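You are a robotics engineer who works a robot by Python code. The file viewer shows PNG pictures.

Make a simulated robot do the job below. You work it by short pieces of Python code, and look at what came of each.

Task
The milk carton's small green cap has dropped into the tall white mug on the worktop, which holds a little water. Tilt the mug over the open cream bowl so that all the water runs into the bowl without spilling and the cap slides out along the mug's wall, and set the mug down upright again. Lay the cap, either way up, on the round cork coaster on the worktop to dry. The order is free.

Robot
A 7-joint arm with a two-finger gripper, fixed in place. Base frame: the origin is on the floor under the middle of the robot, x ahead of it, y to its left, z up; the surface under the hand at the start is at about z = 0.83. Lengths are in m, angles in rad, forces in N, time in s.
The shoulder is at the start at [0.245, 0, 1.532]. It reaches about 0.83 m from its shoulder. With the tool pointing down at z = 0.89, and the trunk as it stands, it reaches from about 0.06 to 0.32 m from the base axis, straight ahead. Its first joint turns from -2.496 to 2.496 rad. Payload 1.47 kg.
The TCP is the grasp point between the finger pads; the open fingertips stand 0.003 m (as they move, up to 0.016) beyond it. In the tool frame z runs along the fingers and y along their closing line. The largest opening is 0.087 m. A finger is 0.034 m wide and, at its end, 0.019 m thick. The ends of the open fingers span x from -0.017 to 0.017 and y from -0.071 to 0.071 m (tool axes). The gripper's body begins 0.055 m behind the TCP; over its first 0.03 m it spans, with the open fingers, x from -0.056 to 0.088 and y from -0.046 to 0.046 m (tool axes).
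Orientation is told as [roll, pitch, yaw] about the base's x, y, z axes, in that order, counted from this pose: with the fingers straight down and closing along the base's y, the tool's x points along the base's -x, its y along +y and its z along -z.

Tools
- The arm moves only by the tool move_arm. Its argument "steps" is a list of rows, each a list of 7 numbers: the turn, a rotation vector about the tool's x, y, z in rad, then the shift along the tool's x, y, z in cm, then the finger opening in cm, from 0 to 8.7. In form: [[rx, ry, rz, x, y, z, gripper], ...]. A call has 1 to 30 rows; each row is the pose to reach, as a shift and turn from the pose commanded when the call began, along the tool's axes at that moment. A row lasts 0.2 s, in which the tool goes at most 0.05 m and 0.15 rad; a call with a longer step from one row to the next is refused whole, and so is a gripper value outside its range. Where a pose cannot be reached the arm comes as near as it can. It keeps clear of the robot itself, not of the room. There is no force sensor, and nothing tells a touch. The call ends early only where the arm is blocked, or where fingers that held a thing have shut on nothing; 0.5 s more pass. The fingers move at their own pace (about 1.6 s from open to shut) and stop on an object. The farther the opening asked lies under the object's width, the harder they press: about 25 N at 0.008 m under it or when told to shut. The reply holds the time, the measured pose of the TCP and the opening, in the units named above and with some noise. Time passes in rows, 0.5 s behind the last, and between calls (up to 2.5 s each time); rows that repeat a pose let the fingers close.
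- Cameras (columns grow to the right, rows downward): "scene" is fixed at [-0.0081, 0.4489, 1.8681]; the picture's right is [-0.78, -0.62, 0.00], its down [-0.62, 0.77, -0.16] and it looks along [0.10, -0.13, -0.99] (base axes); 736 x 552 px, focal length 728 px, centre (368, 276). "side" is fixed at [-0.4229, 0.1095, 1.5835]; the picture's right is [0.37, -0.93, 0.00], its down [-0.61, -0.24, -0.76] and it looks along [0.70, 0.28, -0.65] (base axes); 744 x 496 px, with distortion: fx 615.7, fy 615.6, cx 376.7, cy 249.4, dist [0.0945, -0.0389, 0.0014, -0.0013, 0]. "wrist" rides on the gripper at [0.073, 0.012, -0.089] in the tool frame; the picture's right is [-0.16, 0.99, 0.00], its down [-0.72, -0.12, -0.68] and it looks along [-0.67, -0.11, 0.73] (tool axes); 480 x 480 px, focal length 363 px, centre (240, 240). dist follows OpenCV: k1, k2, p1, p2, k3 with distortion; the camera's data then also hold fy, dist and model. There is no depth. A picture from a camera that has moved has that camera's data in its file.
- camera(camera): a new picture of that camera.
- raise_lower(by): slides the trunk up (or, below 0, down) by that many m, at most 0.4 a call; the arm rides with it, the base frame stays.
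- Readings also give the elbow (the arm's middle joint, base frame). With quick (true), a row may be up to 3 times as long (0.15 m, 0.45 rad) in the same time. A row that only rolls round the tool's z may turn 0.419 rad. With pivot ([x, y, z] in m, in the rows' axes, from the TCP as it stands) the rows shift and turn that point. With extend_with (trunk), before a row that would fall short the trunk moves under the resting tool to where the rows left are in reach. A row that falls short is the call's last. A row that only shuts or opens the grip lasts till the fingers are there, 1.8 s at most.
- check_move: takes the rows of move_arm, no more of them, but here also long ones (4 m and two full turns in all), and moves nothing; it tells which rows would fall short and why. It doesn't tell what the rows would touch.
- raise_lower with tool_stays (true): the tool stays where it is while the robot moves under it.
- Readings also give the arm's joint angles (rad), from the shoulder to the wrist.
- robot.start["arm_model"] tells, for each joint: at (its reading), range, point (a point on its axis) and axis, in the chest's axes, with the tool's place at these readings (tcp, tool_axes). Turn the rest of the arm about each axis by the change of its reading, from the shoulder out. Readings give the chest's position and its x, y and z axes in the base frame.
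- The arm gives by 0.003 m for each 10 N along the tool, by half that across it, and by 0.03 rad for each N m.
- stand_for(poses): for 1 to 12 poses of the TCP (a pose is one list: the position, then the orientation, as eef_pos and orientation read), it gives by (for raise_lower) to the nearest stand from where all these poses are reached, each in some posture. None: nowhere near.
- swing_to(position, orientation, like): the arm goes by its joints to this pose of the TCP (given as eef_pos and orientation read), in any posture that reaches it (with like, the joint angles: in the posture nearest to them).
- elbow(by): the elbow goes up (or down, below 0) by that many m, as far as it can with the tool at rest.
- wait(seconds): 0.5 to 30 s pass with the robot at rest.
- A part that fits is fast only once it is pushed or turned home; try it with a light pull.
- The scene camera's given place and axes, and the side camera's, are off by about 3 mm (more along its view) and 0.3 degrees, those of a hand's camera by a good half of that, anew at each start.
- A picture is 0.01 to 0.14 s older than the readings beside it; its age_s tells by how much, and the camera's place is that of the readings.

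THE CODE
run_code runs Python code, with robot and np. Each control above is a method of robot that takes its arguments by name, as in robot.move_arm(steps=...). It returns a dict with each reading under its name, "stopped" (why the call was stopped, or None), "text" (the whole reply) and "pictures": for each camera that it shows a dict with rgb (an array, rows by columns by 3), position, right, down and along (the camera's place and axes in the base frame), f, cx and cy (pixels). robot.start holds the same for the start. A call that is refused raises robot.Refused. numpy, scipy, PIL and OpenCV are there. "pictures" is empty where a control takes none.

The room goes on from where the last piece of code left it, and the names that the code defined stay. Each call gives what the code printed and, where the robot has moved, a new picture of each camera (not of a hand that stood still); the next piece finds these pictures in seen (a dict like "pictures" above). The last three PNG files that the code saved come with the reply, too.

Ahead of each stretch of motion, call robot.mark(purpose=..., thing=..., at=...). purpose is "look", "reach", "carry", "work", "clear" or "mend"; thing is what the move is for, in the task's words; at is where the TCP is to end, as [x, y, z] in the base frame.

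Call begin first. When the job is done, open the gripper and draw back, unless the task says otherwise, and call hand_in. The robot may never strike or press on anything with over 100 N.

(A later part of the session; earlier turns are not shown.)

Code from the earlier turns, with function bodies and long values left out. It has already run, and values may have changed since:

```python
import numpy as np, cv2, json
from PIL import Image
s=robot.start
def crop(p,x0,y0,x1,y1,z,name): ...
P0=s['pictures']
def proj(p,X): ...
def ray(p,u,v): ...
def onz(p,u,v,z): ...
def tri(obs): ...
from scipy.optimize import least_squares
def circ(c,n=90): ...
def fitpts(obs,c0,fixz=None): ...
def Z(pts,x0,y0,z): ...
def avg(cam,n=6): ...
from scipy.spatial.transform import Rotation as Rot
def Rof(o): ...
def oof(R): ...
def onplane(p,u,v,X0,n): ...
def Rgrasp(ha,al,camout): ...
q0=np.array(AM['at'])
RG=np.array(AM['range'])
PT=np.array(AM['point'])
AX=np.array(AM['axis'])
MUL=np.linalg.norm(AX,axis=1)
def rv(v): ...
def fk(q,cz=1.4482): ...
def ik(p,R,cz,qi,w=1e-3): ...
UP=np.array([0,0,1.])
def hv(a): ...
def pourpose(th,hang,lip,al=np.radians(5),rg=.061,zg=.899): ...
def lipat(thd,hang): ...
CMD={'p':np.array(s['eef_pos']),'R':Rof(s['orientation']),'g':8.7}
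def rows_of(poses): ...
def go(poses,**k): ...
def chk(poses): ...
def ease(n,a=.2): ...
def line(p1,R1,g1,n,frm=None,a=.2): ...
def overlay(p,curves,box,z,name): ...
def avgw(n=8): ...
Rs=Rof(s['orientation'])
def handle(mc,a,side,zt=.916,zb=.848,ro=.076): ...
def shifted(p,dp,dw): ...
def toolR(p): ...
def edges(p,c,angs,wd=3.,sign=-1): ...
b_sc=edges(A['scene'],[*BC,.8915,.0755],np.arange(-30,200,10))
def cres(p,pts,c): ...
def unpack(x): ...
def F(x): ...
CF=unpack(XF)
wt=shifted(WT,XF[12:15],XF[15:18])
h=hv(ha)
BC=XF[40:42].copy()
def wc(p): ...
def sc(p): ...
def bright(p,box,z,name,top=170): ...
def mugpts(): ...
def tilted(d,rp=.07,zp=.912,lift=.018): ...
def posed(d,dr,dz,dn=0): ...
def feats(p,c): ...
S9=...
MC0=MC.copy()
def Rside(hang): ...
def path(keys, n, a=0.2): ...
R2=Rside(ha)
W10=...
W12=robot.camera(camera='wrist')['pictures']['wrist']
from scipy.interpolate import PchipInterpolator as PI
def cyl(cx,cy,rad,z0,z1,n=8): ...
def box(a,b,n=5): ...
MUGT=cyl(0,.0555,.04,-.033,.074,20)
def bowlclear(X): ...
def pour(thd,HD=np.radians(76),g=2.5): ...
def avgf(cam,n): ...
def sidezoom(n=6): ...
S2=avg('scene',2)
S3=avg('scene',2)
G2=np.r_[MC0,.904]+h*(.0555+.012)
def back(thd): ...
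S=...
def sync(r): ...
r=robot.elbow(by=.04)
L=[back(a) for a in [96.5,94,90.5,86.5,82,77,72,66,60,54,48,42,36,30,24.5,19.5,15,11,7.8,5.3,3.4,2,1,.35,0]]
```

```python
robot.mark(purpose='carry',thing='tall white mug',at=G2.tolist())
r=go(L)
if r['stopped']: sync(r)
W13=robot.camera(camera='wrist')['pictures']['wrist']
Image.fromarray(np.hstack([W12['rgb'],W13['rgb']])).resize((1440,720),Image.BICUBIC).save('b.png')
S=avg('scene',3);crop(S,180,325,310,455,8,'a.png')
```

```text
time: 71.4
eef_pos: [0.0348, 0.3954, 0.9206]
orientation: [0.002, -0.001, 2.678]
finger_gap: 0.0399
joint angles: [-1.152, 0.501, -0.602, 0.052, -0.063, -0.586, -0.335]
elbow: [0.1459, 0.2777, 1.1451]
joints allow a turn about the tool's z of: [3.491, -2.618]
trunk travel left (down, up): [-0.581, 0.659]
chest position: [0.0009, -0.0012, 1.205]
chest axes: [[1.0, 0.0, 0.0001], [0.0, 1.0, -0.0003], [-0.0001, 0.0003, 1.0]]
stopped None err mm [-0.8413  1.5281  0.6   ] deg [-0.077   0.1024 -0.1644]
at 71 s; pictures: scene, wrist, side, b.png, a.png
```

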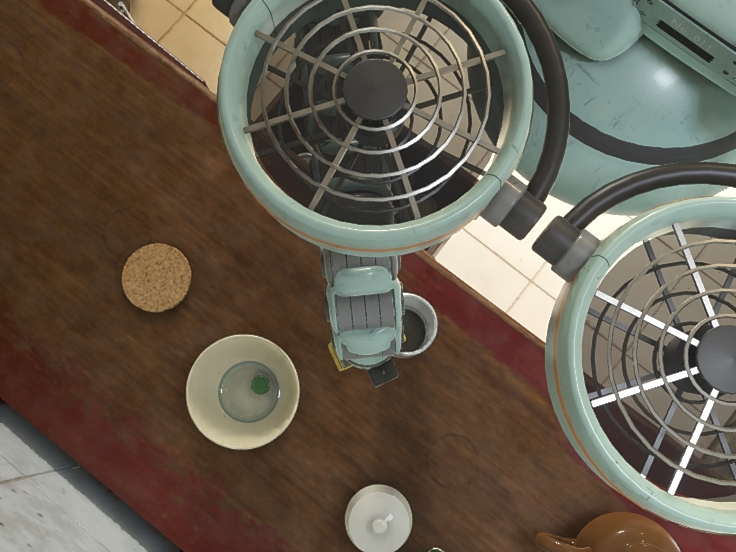

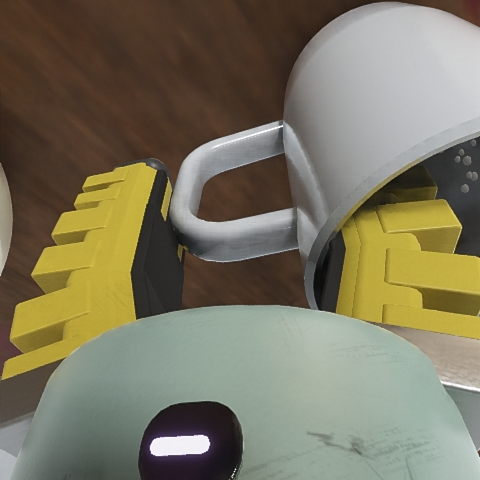

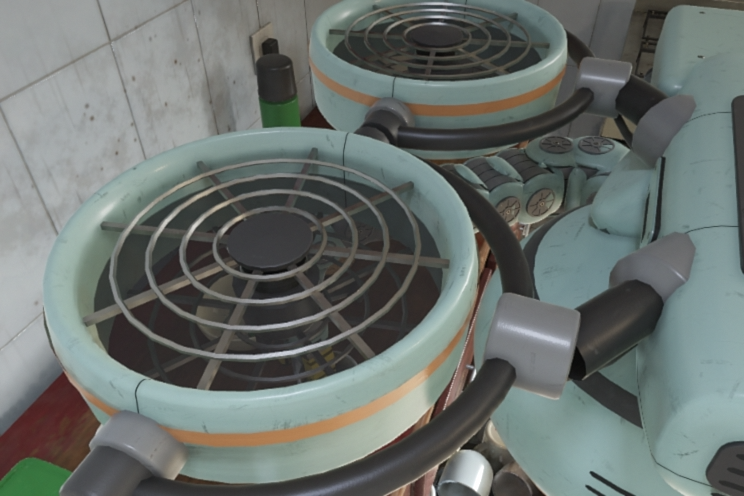

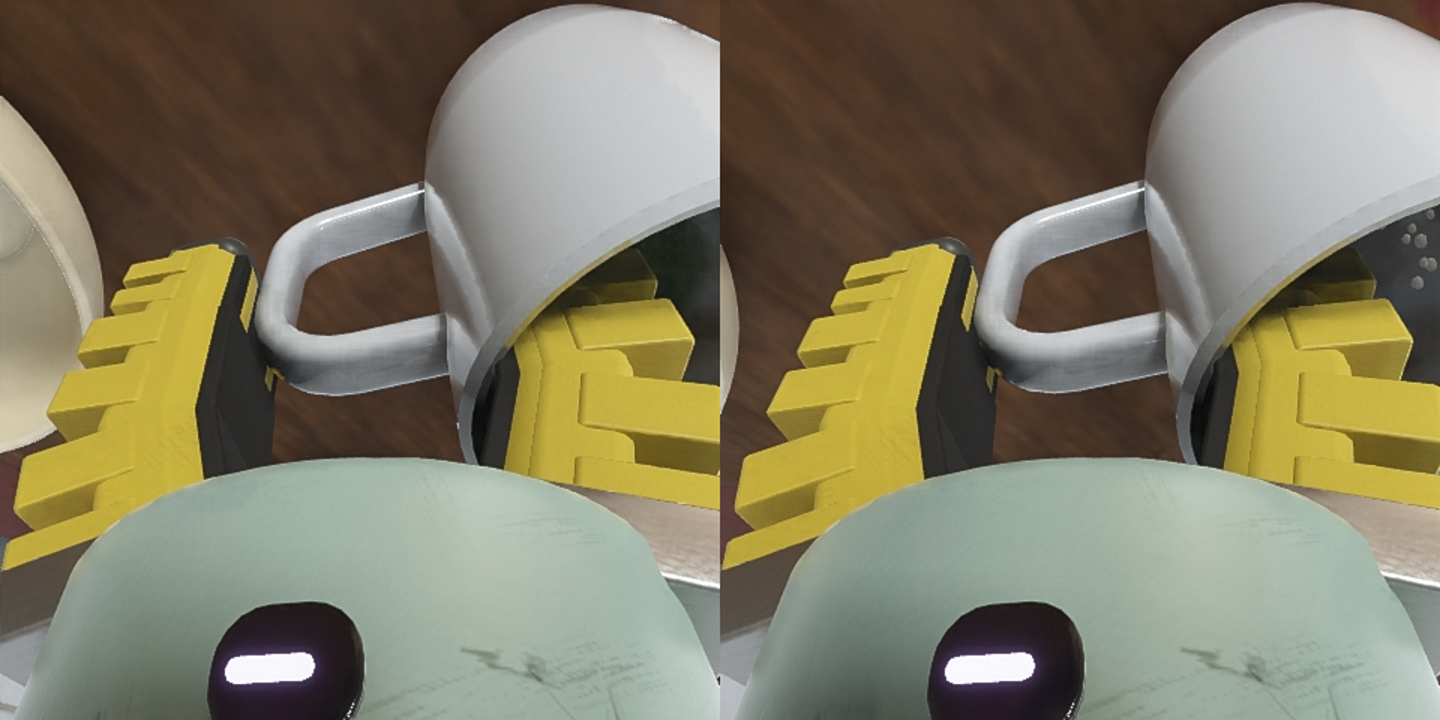

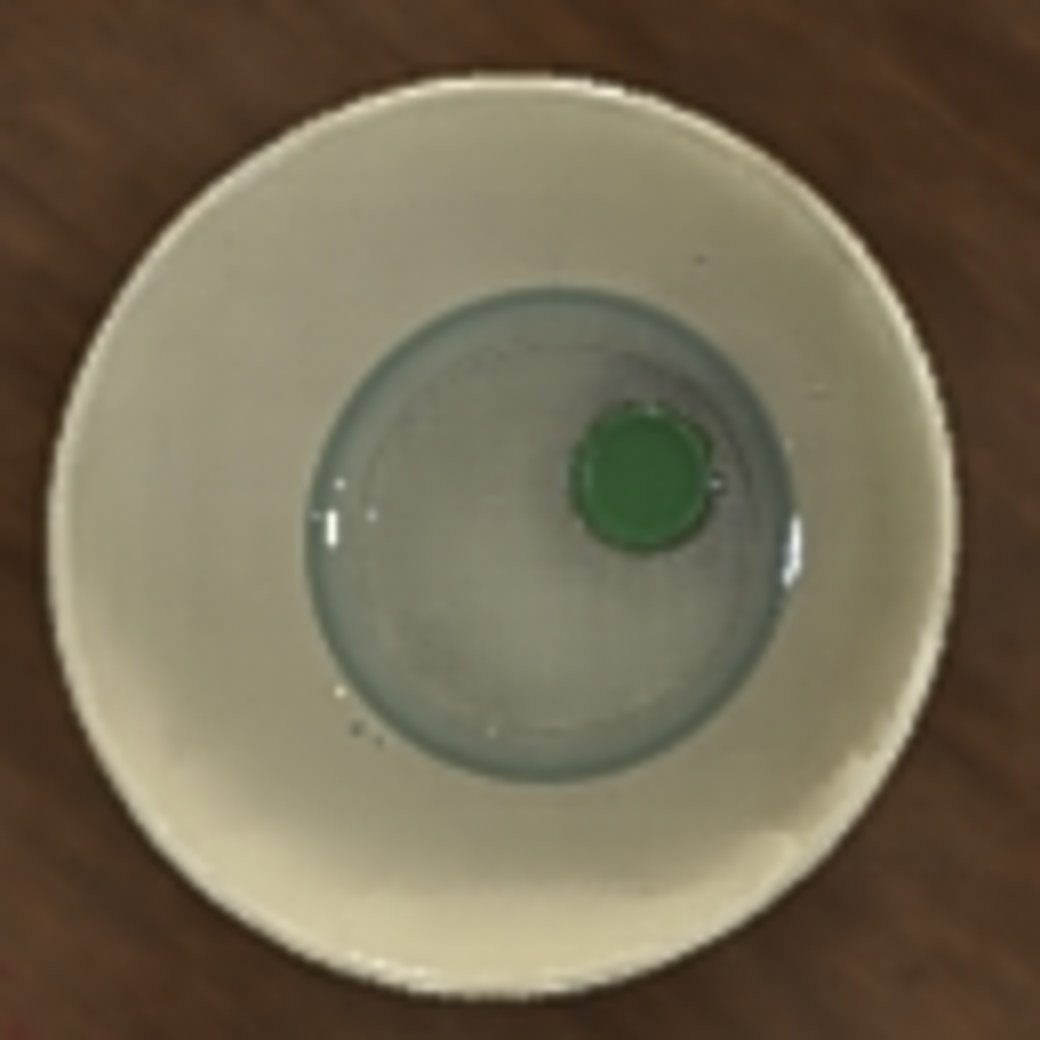

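```python
Gd=G2-UP*.001
L1=line(Gd,R2,2.5,5,a=.4)
L2=[(Gd,R2,6.)]+line(np.r_[G2[:2],.963],R2,6.,6,frm=(Gd,R2,6.),a=.3)
if 'every row' in chk(L1+L2):
    r=go(L1)
    robot.mark(purpose='clear',thing='tall white mug',at=L2[-1][0].tolist())
    r=go(L2)
    if r['stopped']: sync(r)
    W14=robot.camera(camera='wrist')['pictures']['wrist'];bright(W14,(230,0,480,240),4,'a.png',220)
capS=Z([(568,482),(718,478),(643,402),(643,556)],180,325,8)
for z in (.845,.853): print(fitpts([(sc(S),capS)],[.12,.53,z,.013],fixz=z))
print('water',fitpts([(sc(S),Z([(305,540),(800,535),(553,286),(550,784)],180,325,8))],[.12,.54,.85,.04],fixz=.85))
```

```text
every row is in reach
time: 72.8
eef_pos: [0.0348, 0.3939, 0.9055]
orientation: [0.004, 0.001, 2.678]
finger_gap: 0.0399
joint angles: [-1.157, 0.497, -0.597, 0.037, -0.072, -0.564, -0.333]
elbow: [0.1493, 0.2787, 1.1367]
joints allow a turn about the tool's z of: [3.491, -2.618]
trunk travel left (down, up): [-0.581, 0.659]
chest position: [0.0009, -0.0011, 1.205]
chest axes: [[1.0, 0.0, 0.0], [0.0, 1.0, -0.0002], [0.0, 0.0002, 1.0]]
stopped None err mm [-0.8413  0.0281  2.5   ] deg [-0.2307  0.0509 -0.1646]
time: 75.2
eef_pos: [0.0359, 0.396, 0.9635]
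orientation: [0.004, 0.001, 2.678]
finger_gap: 0.0619
joint angles: [-1.157, 0.545, -0.593, 0.068, 0.063, -0.623, -0.314]
elbow: [0.1507, 0.2804, 1.1704]
joints allow a turn about the tool's z of: [3.316, -2.618]
trunk travel left (down, up): [-0.581, 0.659]
chest position: [0.0009, -0.001, 1.2053]
chest axes: [[1.0, 0.0, -0.0001], [0.0, 1.0, 0.0001], [0.0001, -0.0001, 1.0]]
stopped None err mm [0.2587 2.1281 0.5   ] deg [-0.2307  0.0509 -0.1646]
(array([0.1202, 0.527 , 0.845 , 0.0131]), array([-0.1, -0.1,  0.1,  0.1]))
(array([0.1192, 0.5263, 0.8528, 0.013 ]), array([-0.1, -0.1,  0.1,  0.1]))
water (array([0.1258, 0.5434, 0.85  , 0.0426]), array([ 0.1,  0.1, -0.1, -0.1]))
at 75 s; pictures: scene, wrist, side, a.png
```

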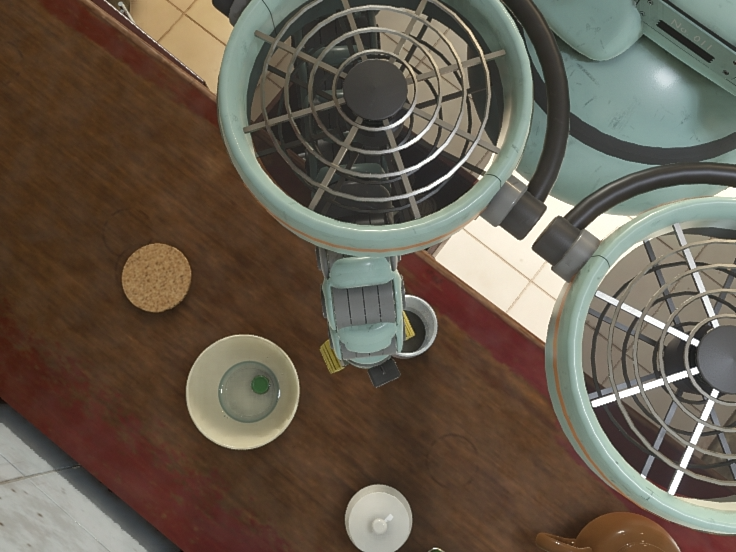

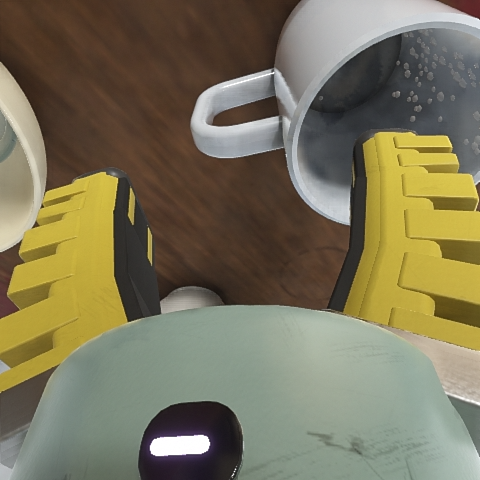

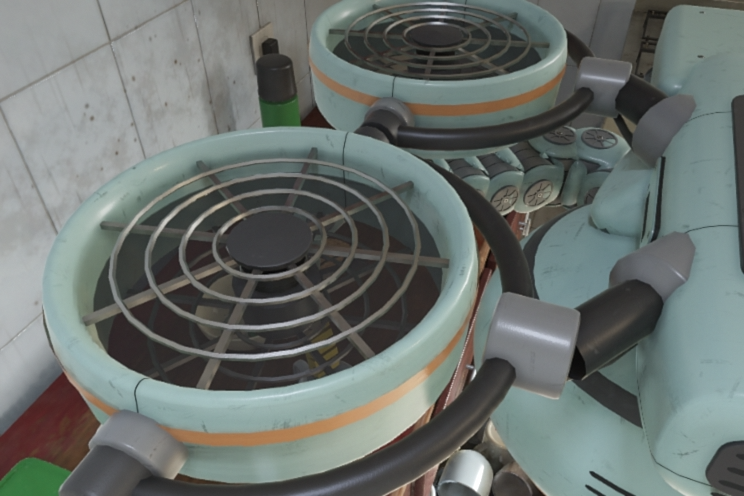

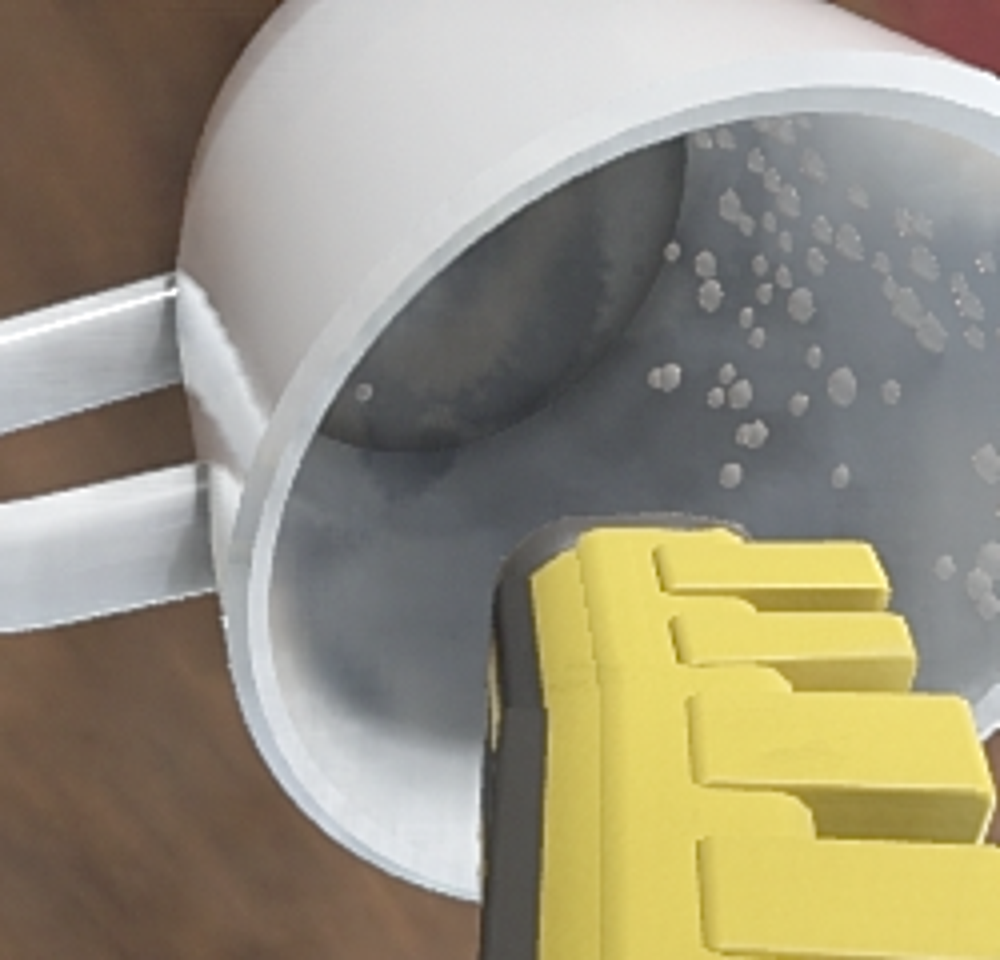

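```python
D=[([-1.162,0.518,-0.527,0.124,-0.014,-0.686,2.208],[0.079,0.4229,1.2311],[-0.0007,-0.0003,1.4482]),
([-1.056,0.529,-0.632,0.112,0.016,-0.675,-0.461],[0.0598,0.3954,0.9903],[0.0001,-0.0009,1.2076]),
([-1.211,0.539,-0.536,0.014,0.155,-0.565,-1.95],[0.0331,0.3873,0.9233],[0.0001,-0.0009,1.2076]),
([-1.398,0.525,-0.375,0.003,0.113,-0.55,-2.094],[0.0496,0.4205,0.9022],[0.0001,-0.0009,1.2076]),
([-1.267,0.565,-0.504,-0.033,0.105,-0.503,-0.415],[0.0485,0.4186,0.9044],[0.001,0.0004,1.2052]),
([-0.981,0.581,-0.639,0.051,-0.785,-0.389,-0.517],[0.1414,0.6025,1.0332],[-0.0009,-0.0003,1.115]),
([-1.63,0.26,-0.311,0.288,-1.656,-0.204,-0.55],[0.1369,0.5856,1.0144],[-0.0008,-0.0004,1.1155]),
([-1.892,0.241,-0.077,0.239,-1.761,-0.218,-0.012],[0.1375,0.5863,1.0131],[0.0005,-0.0013,1.2071]),
([-2.21,0.236,0.122,0.169,-2.194,-0.314,0.689],[0.1276,0.5531,1.0325],[0.0005,-0.0013,1.2072]),
([-1.171,0.253,-0.499,0.089,-2.552,-0.272,0.318],[0.1377,0.5853,1.0137],[-0.0014,0.0008,1.2066]),
([-1.157,0.545,-0.593,0.068,0.063,-0.623,-0.314],[0.0359,0.396,0.9635],[0.0009,-0.001,1.2053])]
def axes0():
    R=np.eye(3);o=[]
    for i in range(7):
        o.append(R@AX[i]/MUL[i]);R=R@rv(AX[i]*(-q0[i]))
    return np.round(o)
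A0=axes0();RT0=np.round(fk(np.zeros(7))[1]);NH=MUL.round().astype(int)
def fk2(q,ch,P):
    # P: dx, then gaps before each joint (2..7), tail, spacing of j2,j3,j4,j6
    gaps=[0,P[1],P[2],P[3],P[4],0,0];sp=[0,P[6],P[7],P[8],0,P[9],0]
    R=np.eye(3);t=np.array(ch)+PT[0];pts=[]
    for i in range(7):
        t=t+R@np.array([P[0] if i==1 else 0,0,-gaps[i]]);hs=[]
        for k in range(NH[i]):
            if k: t=t-R[:,2]*sp[i]
            hs.append(t);R=R@rv(A0[i]*q[i])
        pts.append(np.mean(hs,0))
    return t-R[:,2]*P[5],R@RT0,np.array(pts)
def Fm(P):
    o=[fk2(q,c,P)[0]-p for q,p,c in D];pts=fk2(q0,[0,0,0],P)[2]
    return np.concatenate(o+[pts[i]-PT[i] for i in (1,2,3,5)])*1000
o=least_squares(Fm,[0,.08,.05,.05,.05,.14,.05,.05,.05,.05]);PM=o.x;print(PM,np.abs(o.fun).max())
def ik2(p,R,cz,qi,w=2e-4):
    qi=np.clip(qi,RG[:,0]+1e-4,RG[:,1]-1e-4)
    def f_(q):
        a,B,_=fk2(q,[0,0,cz],PM);return np.r_[a-p,.5*Rot.from_matrix(B@R.T).as_rotvec(),w*(q-qi)*MUL]
    o=least_squares(f_,qi,bounds=(RG[:,0],RG[:,1]),max_nfev=80);return o.x,np.linalg.norm(o.fun[:6])
CAP=np.array([.1195,.5265])
qs=np.array([-1.6,.5,-.1,.03,0,-.4,0])
for cz in (1.15,1.12,1.09,1.06,1.03,1.0):
    print(cz,[(al,round(ik2(np.r_[CAP+[0,.007],.86],Rgrasp(np.radians(-77),np.radians(al),1),cz,qs)[1]*1000,1)) for al in (10,13,16,19,22,25)])
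print(tri([(sc(S9),335+430/8,280+465/8),(wc(W10),130+680/3,188/3)]))
```

```text
[0.0549 0.1247 0.0166 0.081  0.0698 0.1792 0.0159 0.0845 0.0386 0.0436] 20.827880761215944
1.15 [(10, np.float64(6.2)), (13, np.float64(0.0)), (16, np.float64(0.0)), (19, np.float64(0.0)), (22, np.float64(0.0)), (25, np.float64(0.0))]
1.12 [(10, np.float64(4.9)), (13, np.float64(0.0)), (16, np.float64(0.0)), (19, np.float64(0.0)), (22, np.float64(0.0)), (25, np.float64(0.0))]
1.09 [(10, np.float64(5.5)), (13, np.float64(0.0)), (16, np.float64(0.0)), (19, np.float64(0.0)), (22, np.float64(0.0)), (25, np.float64(0.0))]
1.06 [(10, np.float64(8.0)), (13, np.float64(0.0)), (16, np.float64(0.0)), (19, np.float64(0.0)), (22, np.float64(0.0)), (25, np.float64(0.0))]
1.03 [(10, np.float64(12.3)), (13, np.float64(2.3)), (16, np.float64(0.0)), (19, np.float64(0.0)), (22, np.float64(0.0)), (25, np.float64(0.0))]
1.0 [(10, np.float64(18.5)), (13, np.float64(8.4)), (16, np.float64(0.0)), (19, np.float64(0.0)), (22, np.float64(0.0)), (25, np.float64(0.0))]
(array([0.0216, 0.3636, 0.8467]), [array([ 0.4, -0.5]), array([-1.7,  1. ])])
at 75 s; pictures: none, as the robot has not moved
```

```python
for az in (-77,-100,-112):
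  for al in (13,16,18,20,22,24):
    R=Rgrasp(np.radians(az),np.radians(al),1);p=np.r_[CAP,.86]-hv(np.radians(az))*.006
    L=line(p+UP*.09,R,3.4,6);L+=line(p,R,3.4,4,frm=L[-1])
    print(az,al,robot.stand_for(poses=[list(p)+list(oof(R))])['text'],'|',robot.check_move(steps=rows_of(L))['text'][:260])
```

```text
-77 13 by: -0.1 | every row is in reach
-77 16 by: -0.1 | every row is in reach
-77 18 by: -0.1 | every row is in reach
-77 20 by: -0.1 | every row is in reach
-77 22 by: -0.1 | every row is in reach
-77 24 by: -0.1 | every row is in reach
-100 13 by: -0.1 | would fall short: row 10 (row 10: the arm can't take that pose from this posture; short by 0.018 m and 0.0 rad; the last pose is in reach with the trunk moved by -0.05 m; with extend_with the robot looks for a place from which the rows are in reach)
-100 16 by: -0.1 | every row is in reach
-100 18 by: -0.1 | every row is in reach
-100 20 by: -0.1 | every row is in reach
-100 22 by: -0.1 | every row is in reach
-100 24 by: -0.1 | every row is in reach
-112 13 by: -0.1 | would fall short: row 8, 9, 10 (row 8: the arm can't take that pose from this posture; short by 0.01 m and 0.0 rad; the last pose is in reach with the trunk moved by -0.1 m; with extend_with the robot looks for a place from which the rows are in reach)
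-112 16 by: -0.1 | would fall short: row 10 (row 10: the arm can't take that pose from this posture; short by 0.009 m and 0.0 rad; the last pose is in reach with the trunk moved by -0.05 m; with extend_with the robot looks for a place from which the rows are in reach)
-112 18 by: -0.1 | every row is in reach
-112 20 by: -0.1 | every row is in reach
-112 22 by: -0.1 | every row is in reach
-112 24 by: -0.1 | every row is in reach
at 75 s; pictures: scene, wrist, side
```

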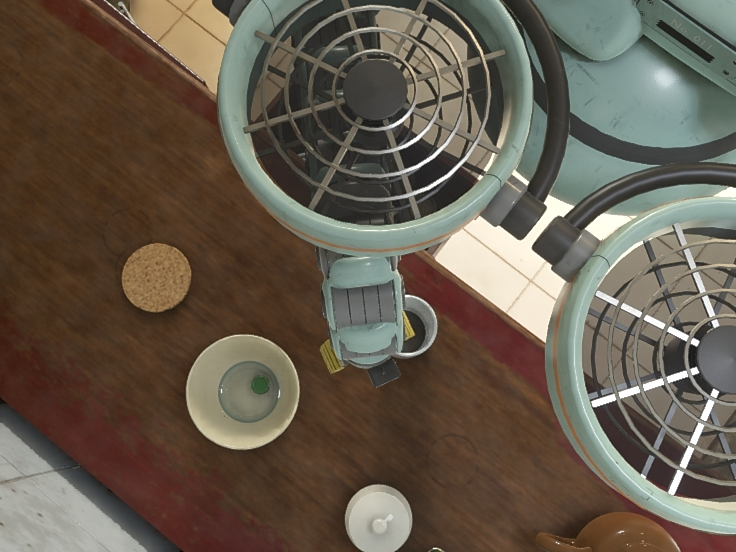

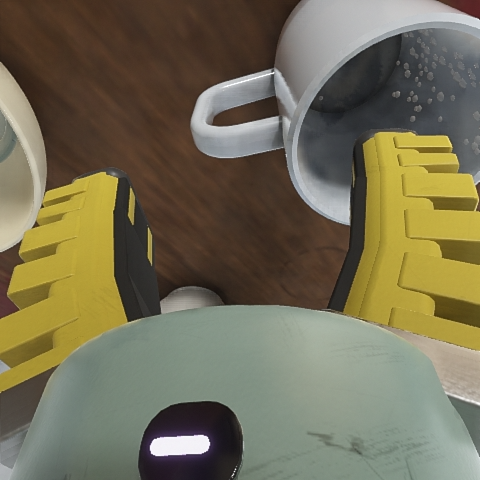

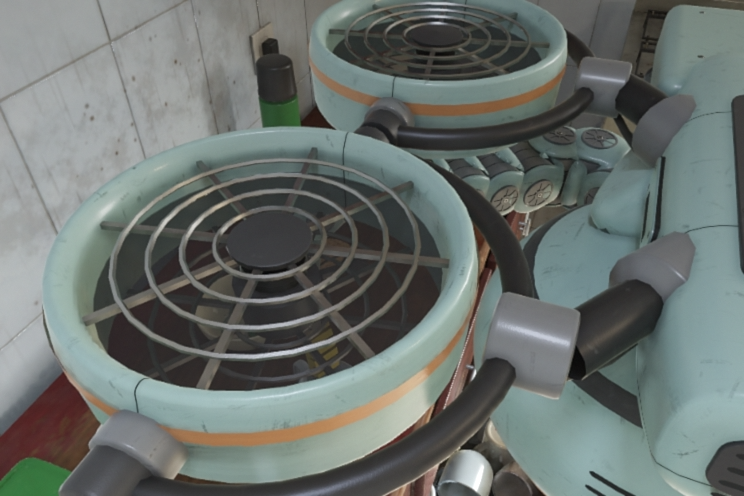

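```python
for az in (-90,-108):
  for al in (4,7,9,11,13):
    R=Rgrasp(np.radians(az),np.radians(al),1);p=np.r_[CAP,.858]-hv(np.radians(az))*.006
    print(az,al,robot.stand_for(poses=[list(p)+list(oof(R))])['text'])
AZ=np.radians(-106);R3=Rgrasp(AZ,np.radians(14),1);G3=np.r_[CAP,.858]-hv(AZ)*.006
L=line(np.r_[G3[:2],.965],R3,3.3,14)
if 'every row' in chk(L):
    robot.mark(purpose='reach',thing='green cap',at=G3.tolist())
    r=go(L)
    if r['stopped']: sync(r)
    else:
        W15=robot.camera(camera='wrist')['pictures']['wrist']
        r=robot.raise_lower(by=-.065);print(r['text']);CMD['p']=CMD['p']-UP*.065
        W16=robot.camera(camera='wrist')['pictures']['wrist']
        cur=[(circ([*BC,.8985,.0748],200),'red'),(circ([*BC,.841,.0337]),'blue'),(circ([*BC,.85,.0426]),'cyan'),(circ([*CAP,.841,.0125],40),'yellow'),(circ([*CAP,.853,.0125],40),'magenta')]
        overlay(wc(W15),cur,(90,0,390,260),4,'a.png');overlay(wc(W16),cur,(90,50,390,310),4,'b.png')
```

```text
-90 4 by: None
-90 7 by: None
-90 9 by: None
-90 11 by: -0.1
-90 13 by: -0.1
-108 4 by: None
-108 7 by: None
-108 9 by: None
-108 11 by: None
-108 13 by: -0.1
every row is in reach
time: 78.4
eef_pos: [0.1208, 0.5333, 0.9651]
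orientation: [-0.002, -0.239, 1.29]
finger_gap: 0.0355
joint angles: [-1.585, 0.569, -0.187, 0.002, -0.099, -0.504, 0.665]
elbow: [0.1645, 0.3289, 1.1825]
joints allow a turn about the tool's z of: [2.269, -3.665]
trunk travel left (down, up): [-0.581, 0.659]
chest position: [0.0008, -0.0009, 1.2051]
chest axes: [[1.0, -0.0001, -0.0001], [0.0001, 1.0, 0.0001], [0.0001, -0.0001, 1.0]]
stopped None err mm [-0.3538  1.0324  0.1   ] deg [-0.3251 -0.0223 -0.1159]
time: 79.7
eef_pos: [0.1223, 0.5337, 0.9019]
orientation: [-0.002, -0.241, 1.29]
finger_gap: 0.0355
joint angles: [-1.569, 0.571, -0.195, 0.003, -0.098, -0.508, 0.667]
elbow: [0.1652, 0.3305, 1.1212]
trunk travel left (down, up): [-0.516, 0.724]
chest position: [0.0005, -0.0002, 1.1383]
chest axes: [[1.0, 0.0, 0.0002], [0.0, 1.0, 0.0002], [-0.0002, -0.0002, 1.0]]
at 80 s; pictures: scene, wrist, side, a.png, b.png
```

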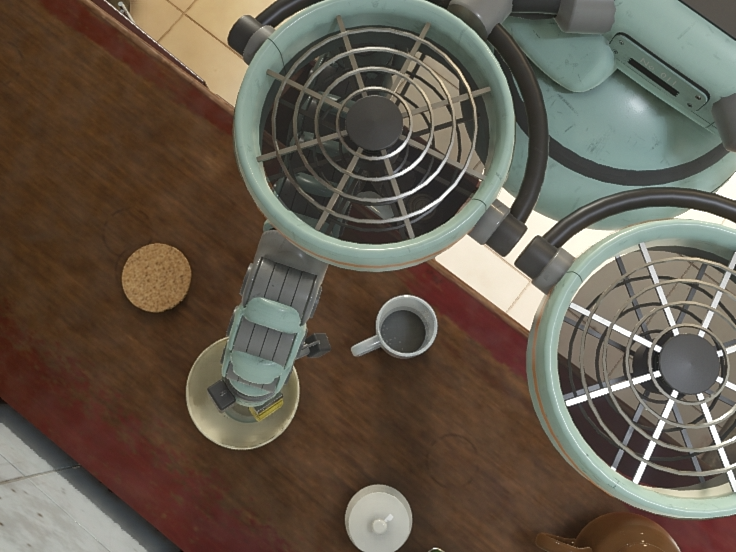

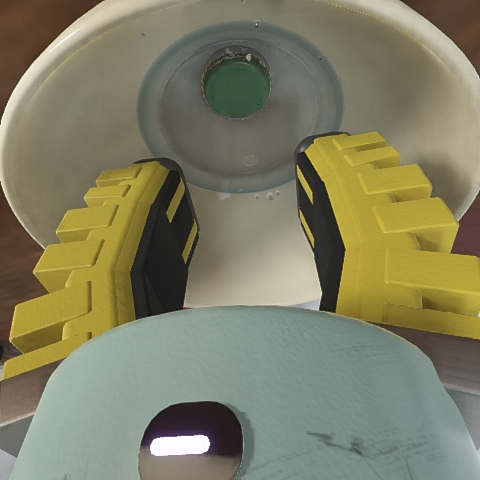

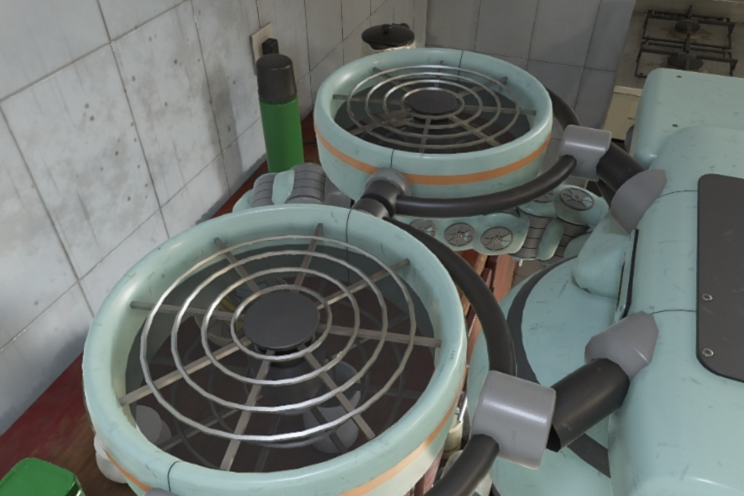

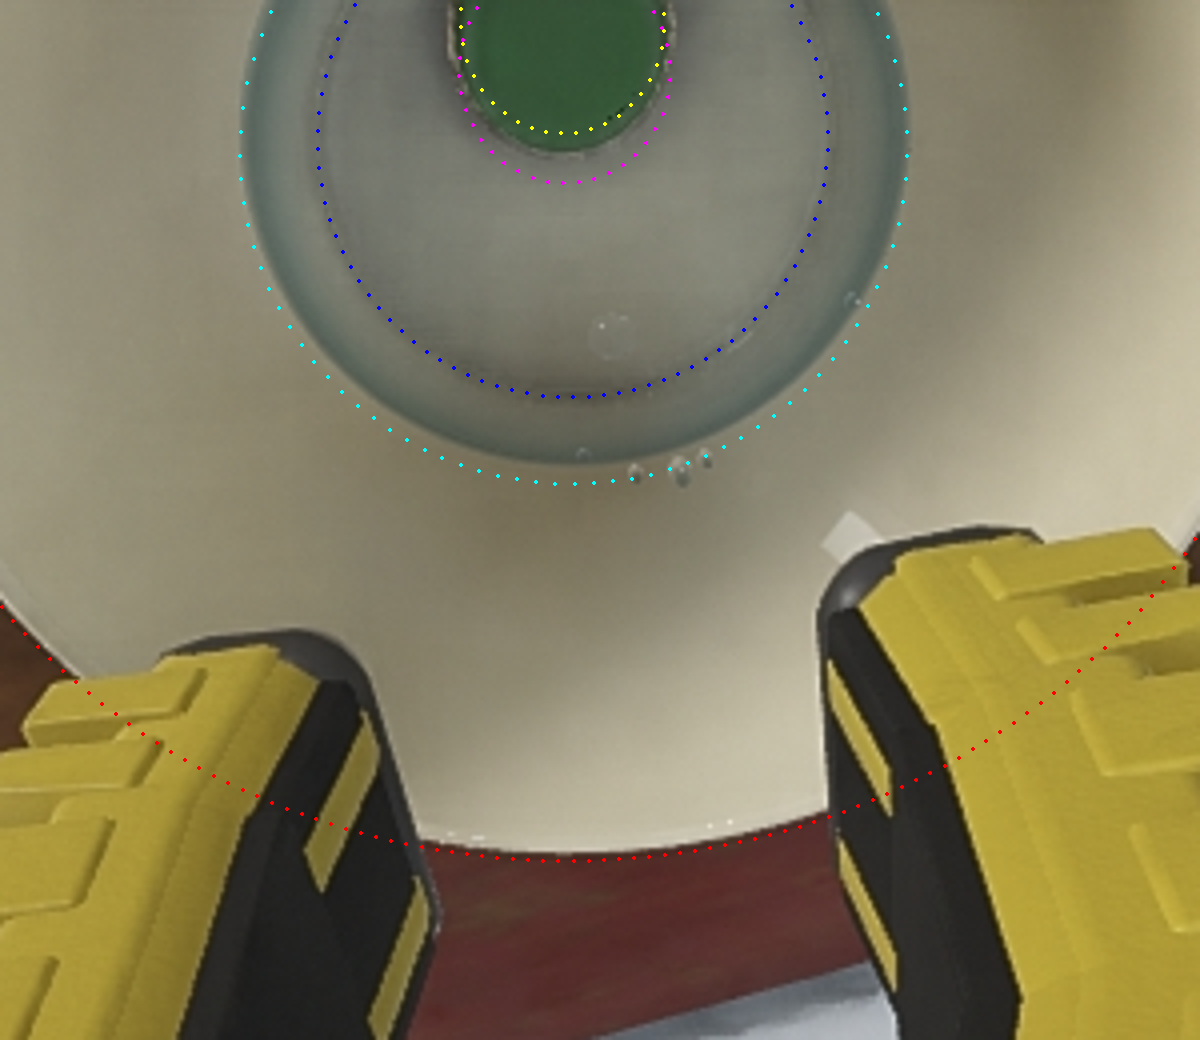

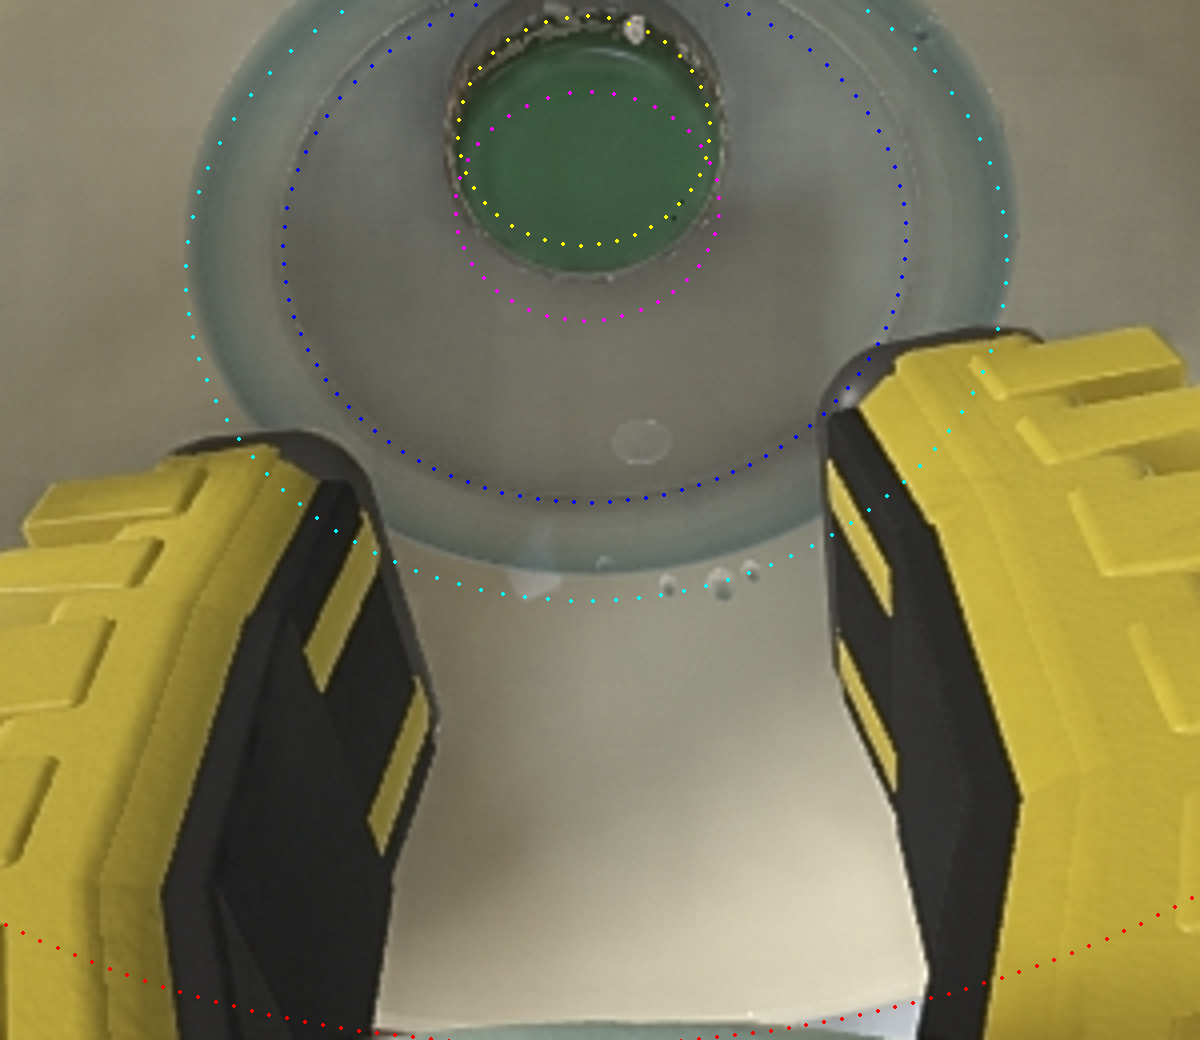

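```python
bright(W16,(120,0,360,210),5,'a.png',180)
bright(W16,(190,30,285,130),10,'b.png',150)
c15,c16=wc(W15),wc(W16)
for a_,b_ in [((612,337),(642,441)),((583,455),(603,563)),((635,473),(668,584)),((681,470),(720,584))]:
    print(tri([(c15,90+a_[0]/4,a_[1]/4),(c16,90+b_[0]/4,50+b_[1]/4)]))
cw=[*BC,.8455,.043]
w_s=edges(sc(S),[*BC,.85,.0426],np.arange(0,360,15),sign=1);w15=edges(c15,cw,np.arange(-30,180,10),sign=1);w16=edges(c16,cw,np.r_[np.arange(-200,-10,10),np.arange(50,100,10)],sign=1,wd=4)
print(len(w_s),len(w15),len(w16))
print('water',fitpts([(sc(S),w_s),(c15,w15),(c16,w16)],cw));print('water wrist only',fitpts([(c15,w15),(c16,w16)],cw)[0])
r15=edges(c15,[*BC,.8975,.0748],np.r_[np.arange(62,88,4),np.arange(15,25,3),np.arange(125,135,3)]);r16=edges(c16,[*BC,.8975,.0748],np.r_[np.arange(-90,-20,8),np.arange(-175,-135,8)],wd=6)
print('rim',fitpts([(sc(S),b_sc),(c15,r15),(c16,r16)],[*BC,.8975,.0748]))
k15=Z([(457,40),(560,152),(668,40),(490,120),(635,120)],90,0,4);k16=Z([(457,155),(585,273),(720,150),(495,238),(680,235)],90,50,4)
print('cap',fitpts([(sc(S),capS),(c15,k15),(c16,k16)],[*CAP,.847,.0125]),fitpts([(c15,k15),(c16,k16)],[*CAP,.847,.0125])[0])
```

```text
(array([0.1316, 0.5682, 0.8393]), [array([ 0.3, -0. ]), array([-0.4,  0.1])])
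(array([0.143 , 0.5812, 0.8446]), [array([-0., -0.]), array([-0.,  0.])])
(array([0.1361, 0.586 , 0.8473]), [array([ 0.4, -0.1]), array([-0.5,  0.1])])
(array([0.1292, 0.5875, 0.8488]), [array([ 0.1, -0. ]), array([-0.2,  0. ])])
24 21 12
water (array([0.1264, 0.5441, 0.8445, 0.043 ]), array([-0. , -0.1, -0.2,  0. , -0.3,  0.6, -0.2, -0.3, -0.3, -0.3, -0.5, -0.5, -0.6, -0.5, -2. , -0.6, -0.6, -0.6, -0.5, -0.3, -0.2, -0.3, -0.2, -0.1,  0.2,
        0.1,  0.1, -0.2, -0.2, -0.3, -0.4, -0.4, -0.5, -0.5, -0.3, -0.3,  1.7, -0.1,  0. ,  0.3,  0.4,  0.4,  0.8,  0.8,  0.8,  1.7,  1.2,  1.1,  0.9,  0.8,
        0.6,  0.3, -0.3, -0.2, -0.1,  0.1,  0.3]))
water wrist only [0.1256 0.5431 0.8451 0.0435]
rim (array([0.1264, 0.5431, 0.8969, 0.0752]), array([-0.3, -0.5,  0. , -0.2,  0. , -0. ,  0.1, -0.1, -0.3,  0. , -0. ,  0.1,  0.2, -0.1, -0.1,  0.4, -0.2,  0.8,  0.3,  0. ,  0.1, -0.1, -0.2, -0.3, -0.3,
       -0.1, -0. , -0.2, -0.1, -0.1,  0.7,  0.3, -0.3, -0.3,  0.5,  0.6,  0.7, -1. , -0.2]))
cap (array([0.1198, 0.5271, 0.8437, 0.013 ]), array([ 0.4, -0.3,  0.7, -0.1, -0.1, -0.2, -0.1, -0.2, -0.3, -0.4,  0.2,  0.4, -0.3,  0.2])) [0.1193 0.5264 0.8453 0.0128]
at 80 s; pictures: a.png, b.png
```

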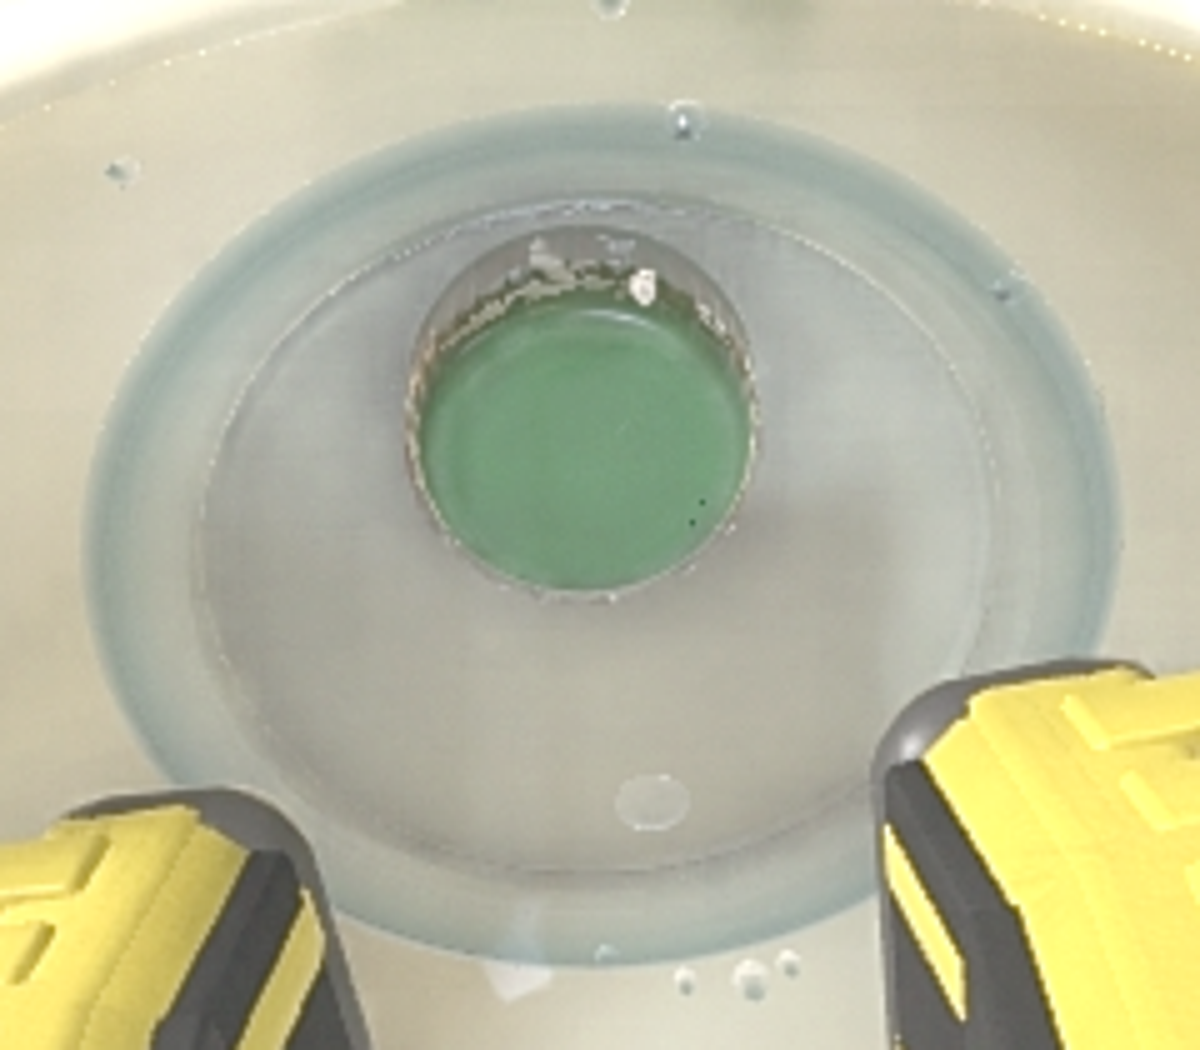

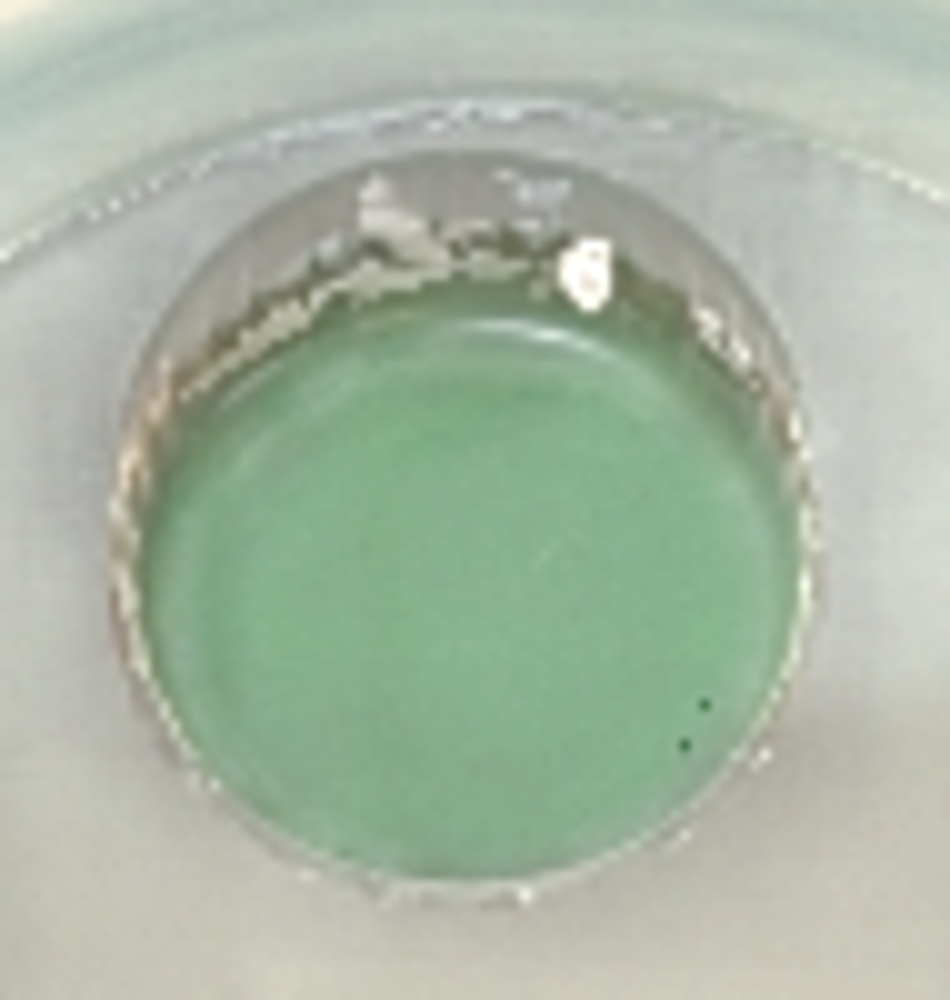

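```python
p98=np.array([0.1369,0.5856,1.0144]);R98=Rof([-1.708,0.002,2.894]);scn=sc(P0['scene'])
for nm,u,v,y in [('nail end',152,645,.033),('nail corner',118,590,.033),('nail corner2',205,695,.033),('yellow end',178,622,.04),('yellow c1',138,555,.04),('yellow c2',217,687,.04),('body front',368,333,0),('body front',535,567,0)]:
    X=onplane(scn,150+u/5,290+v/5,p98+R98[:,1]*y,R98[:,1]);print(nm,R98.T@(X-p98))
p119=np.array([0.1276,0.5531,1.0325]);R119=Rof([-2.07,-0.001,2.899])
def intool(cam,p,R):
    o=dict(cam);o['position']=R.T@(cam['position']-p)
    for k in ('right','down','along'): o[k]=R.T@cam[k]
    return o
print('nail mid',tri([(intool(scn,p98,R98),150+160/5,290+638/5),(intool(scn,p119,R119),150+312/5,290+512/5)]))
sdT=intool(CF['sd'],np.array(s['eef_pos']),Rs)
grid=[(np.array([[.017,y,z] for y in np.arange(-.08,-.039,.01) for z in (-.02,-.01,0,.01)]),'red'),(np.array([[x,y,z] for x in np.linspace(-.017,.017,12) for y,z in [(-.0562,.003),(-.071,-.009)]]),'cyan')]
overlay(sdT,grid,(295,110,360,180),14,'a.png')
w0T=dict(wt);w0T['rgb']=W16['rgb']
g2=[(np.array([[x,y*sg,z] for sg in (1,-1) for y in np.arange(.015,.046,.005) for z in (0,.005,.01,.015)]),c) for x,c in ((.0146,'red'),)]
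overlay(w0T,g2,(80,110,400,260),4,'b.png')
fl=Z([(197,540),(1000,520),(590,192),(600,872),(330,293),(880,270)],120,0,5)
for z in (.836,.838,.84,.842): print(z,fitpts([(c16,fl)],[*BC,z,.034],fixz=z)[0], 'water',fitpts([(c16,w16)],[*BC,z,.034],fixz=z+.005)[0])
```

```text
nail end [0.0085 0.033  0.0195]
nail corner [0.0241 0.033  0.0187]
nail corner2 [-0.0086  0.033   0.0161]
yellow end [0.0103 0.04   0.0121]
yellow c1 [0.0292 0.04   0.0108]
yellow c2 [-0.008   0.04    0.0134]
body front [ 0.0347 -0.     -0.0631]
body front [-0.0332 -0.     -0.0629]
nail mid (array([ 0.0011, -0.031 ,  0.0123]), [array([-0.2, -0.3]), array([0.2, 0.3])])
0.836 [0.1262 0.5457 1.8416 0.0359] water [0.1265 0.5461 0.836  0.0451]
0.838 [0.1256 0.5443 0.838  0.0353] water [0.1259 0.5446 0.8112 0.0444]
0.84 [0.125  0.5428 0.8399 0.0348] water [0.1252 0.5431 0.84   0.0437]
0.842 [0.1244 0.5414 0.8381 0.0343] water [0.1246 0.5416 0.8381 0.043 ]
at 80 s; pictures: a.png, b.png
```

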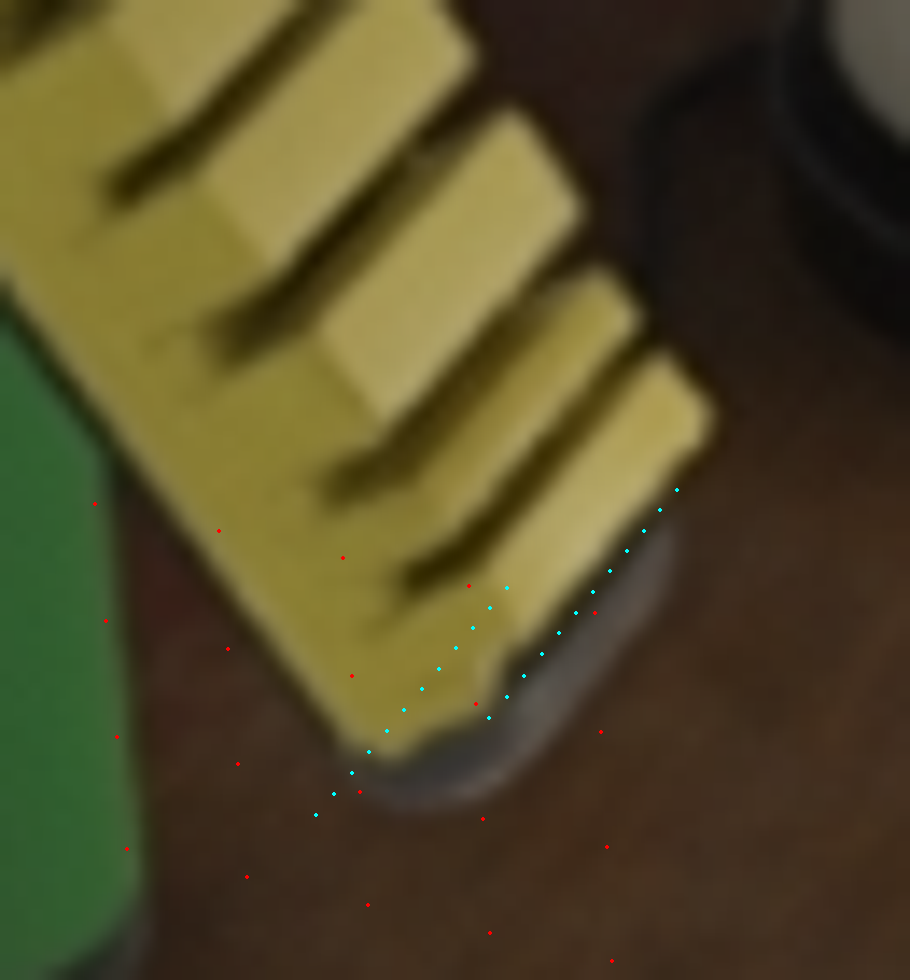

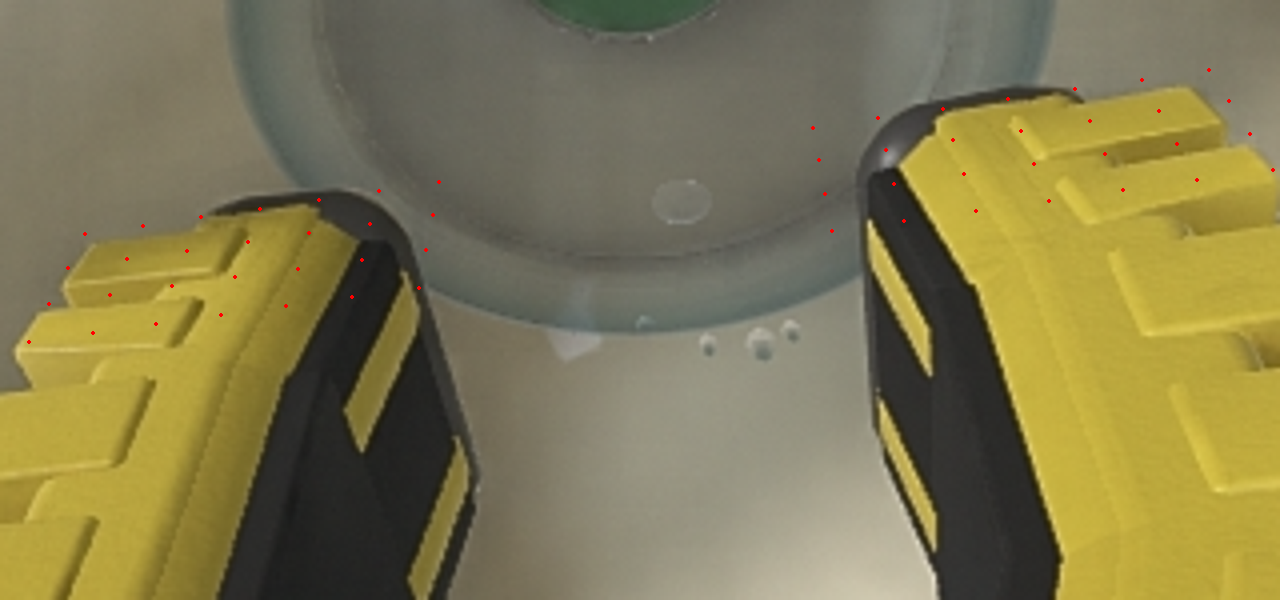

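```python
CAP=np.array([.1194,.5266]);BC=np.array([.1258,.5432])
AZ=np.radians(-109);R3=Rgrasp(AZ,np.radians(13.5),1);G3=np.r_[CAP,.8575]-hv(AZ)*.0075
L=line(G3,R3,2.95,8,a=.35)
if 'every row' in chk(L):
    robot.mark(purpose='reach',thing='green cap',at=G3.tolist())
    r=go(L)
    if r['stopped']: sync(r)
    W17=robot.camera(camera='wrist')['pictures']['wrist']
    cur=[(circ([*BC,.897,.075],200),'red'),(circ([*BC,.8395,.035]),'blue'),(circ([*BC,.845,.0436]),'cyan'),(circ([*CAP,.8453,.0128],40),'magenta')]
    overlay(wc(W17),cur,(90,90,390,330),4,'a.png');bright(W17,(150,120,330,280),6,'b.png')
```

```text
every row is in reach
time: 81.6
eef_pos: [0.1232, 0.535, 0.8639]
orientation: [-0.001, -0.237, 1.245]
finger_gap: 0.0299
joint angles: [-1.679, 0.539, -0.122, 0.003, -0.138, -0.483, 0.686]
elbow: [0.1565, 0.3349, 1.0898]
joints allow a turn about the tool's z of: [2.269, -3.665]
trunk travel left (down, up): [-0.516, 0.724]
chest position: [0.0006, 0.0001, 1.1384]
chest axes: [[1.0, 0.0, 0.0003], [0.0, 1.0, 0.0005], [-0.0003, -0.0005, 1.0]]
stopped None err mm [1.3582 1.3086 6.4   ] deg [ 0.0569 -0.0783  0.3198]
at 82 s; pictures: scene, wrist, side, a.png, b.png
```

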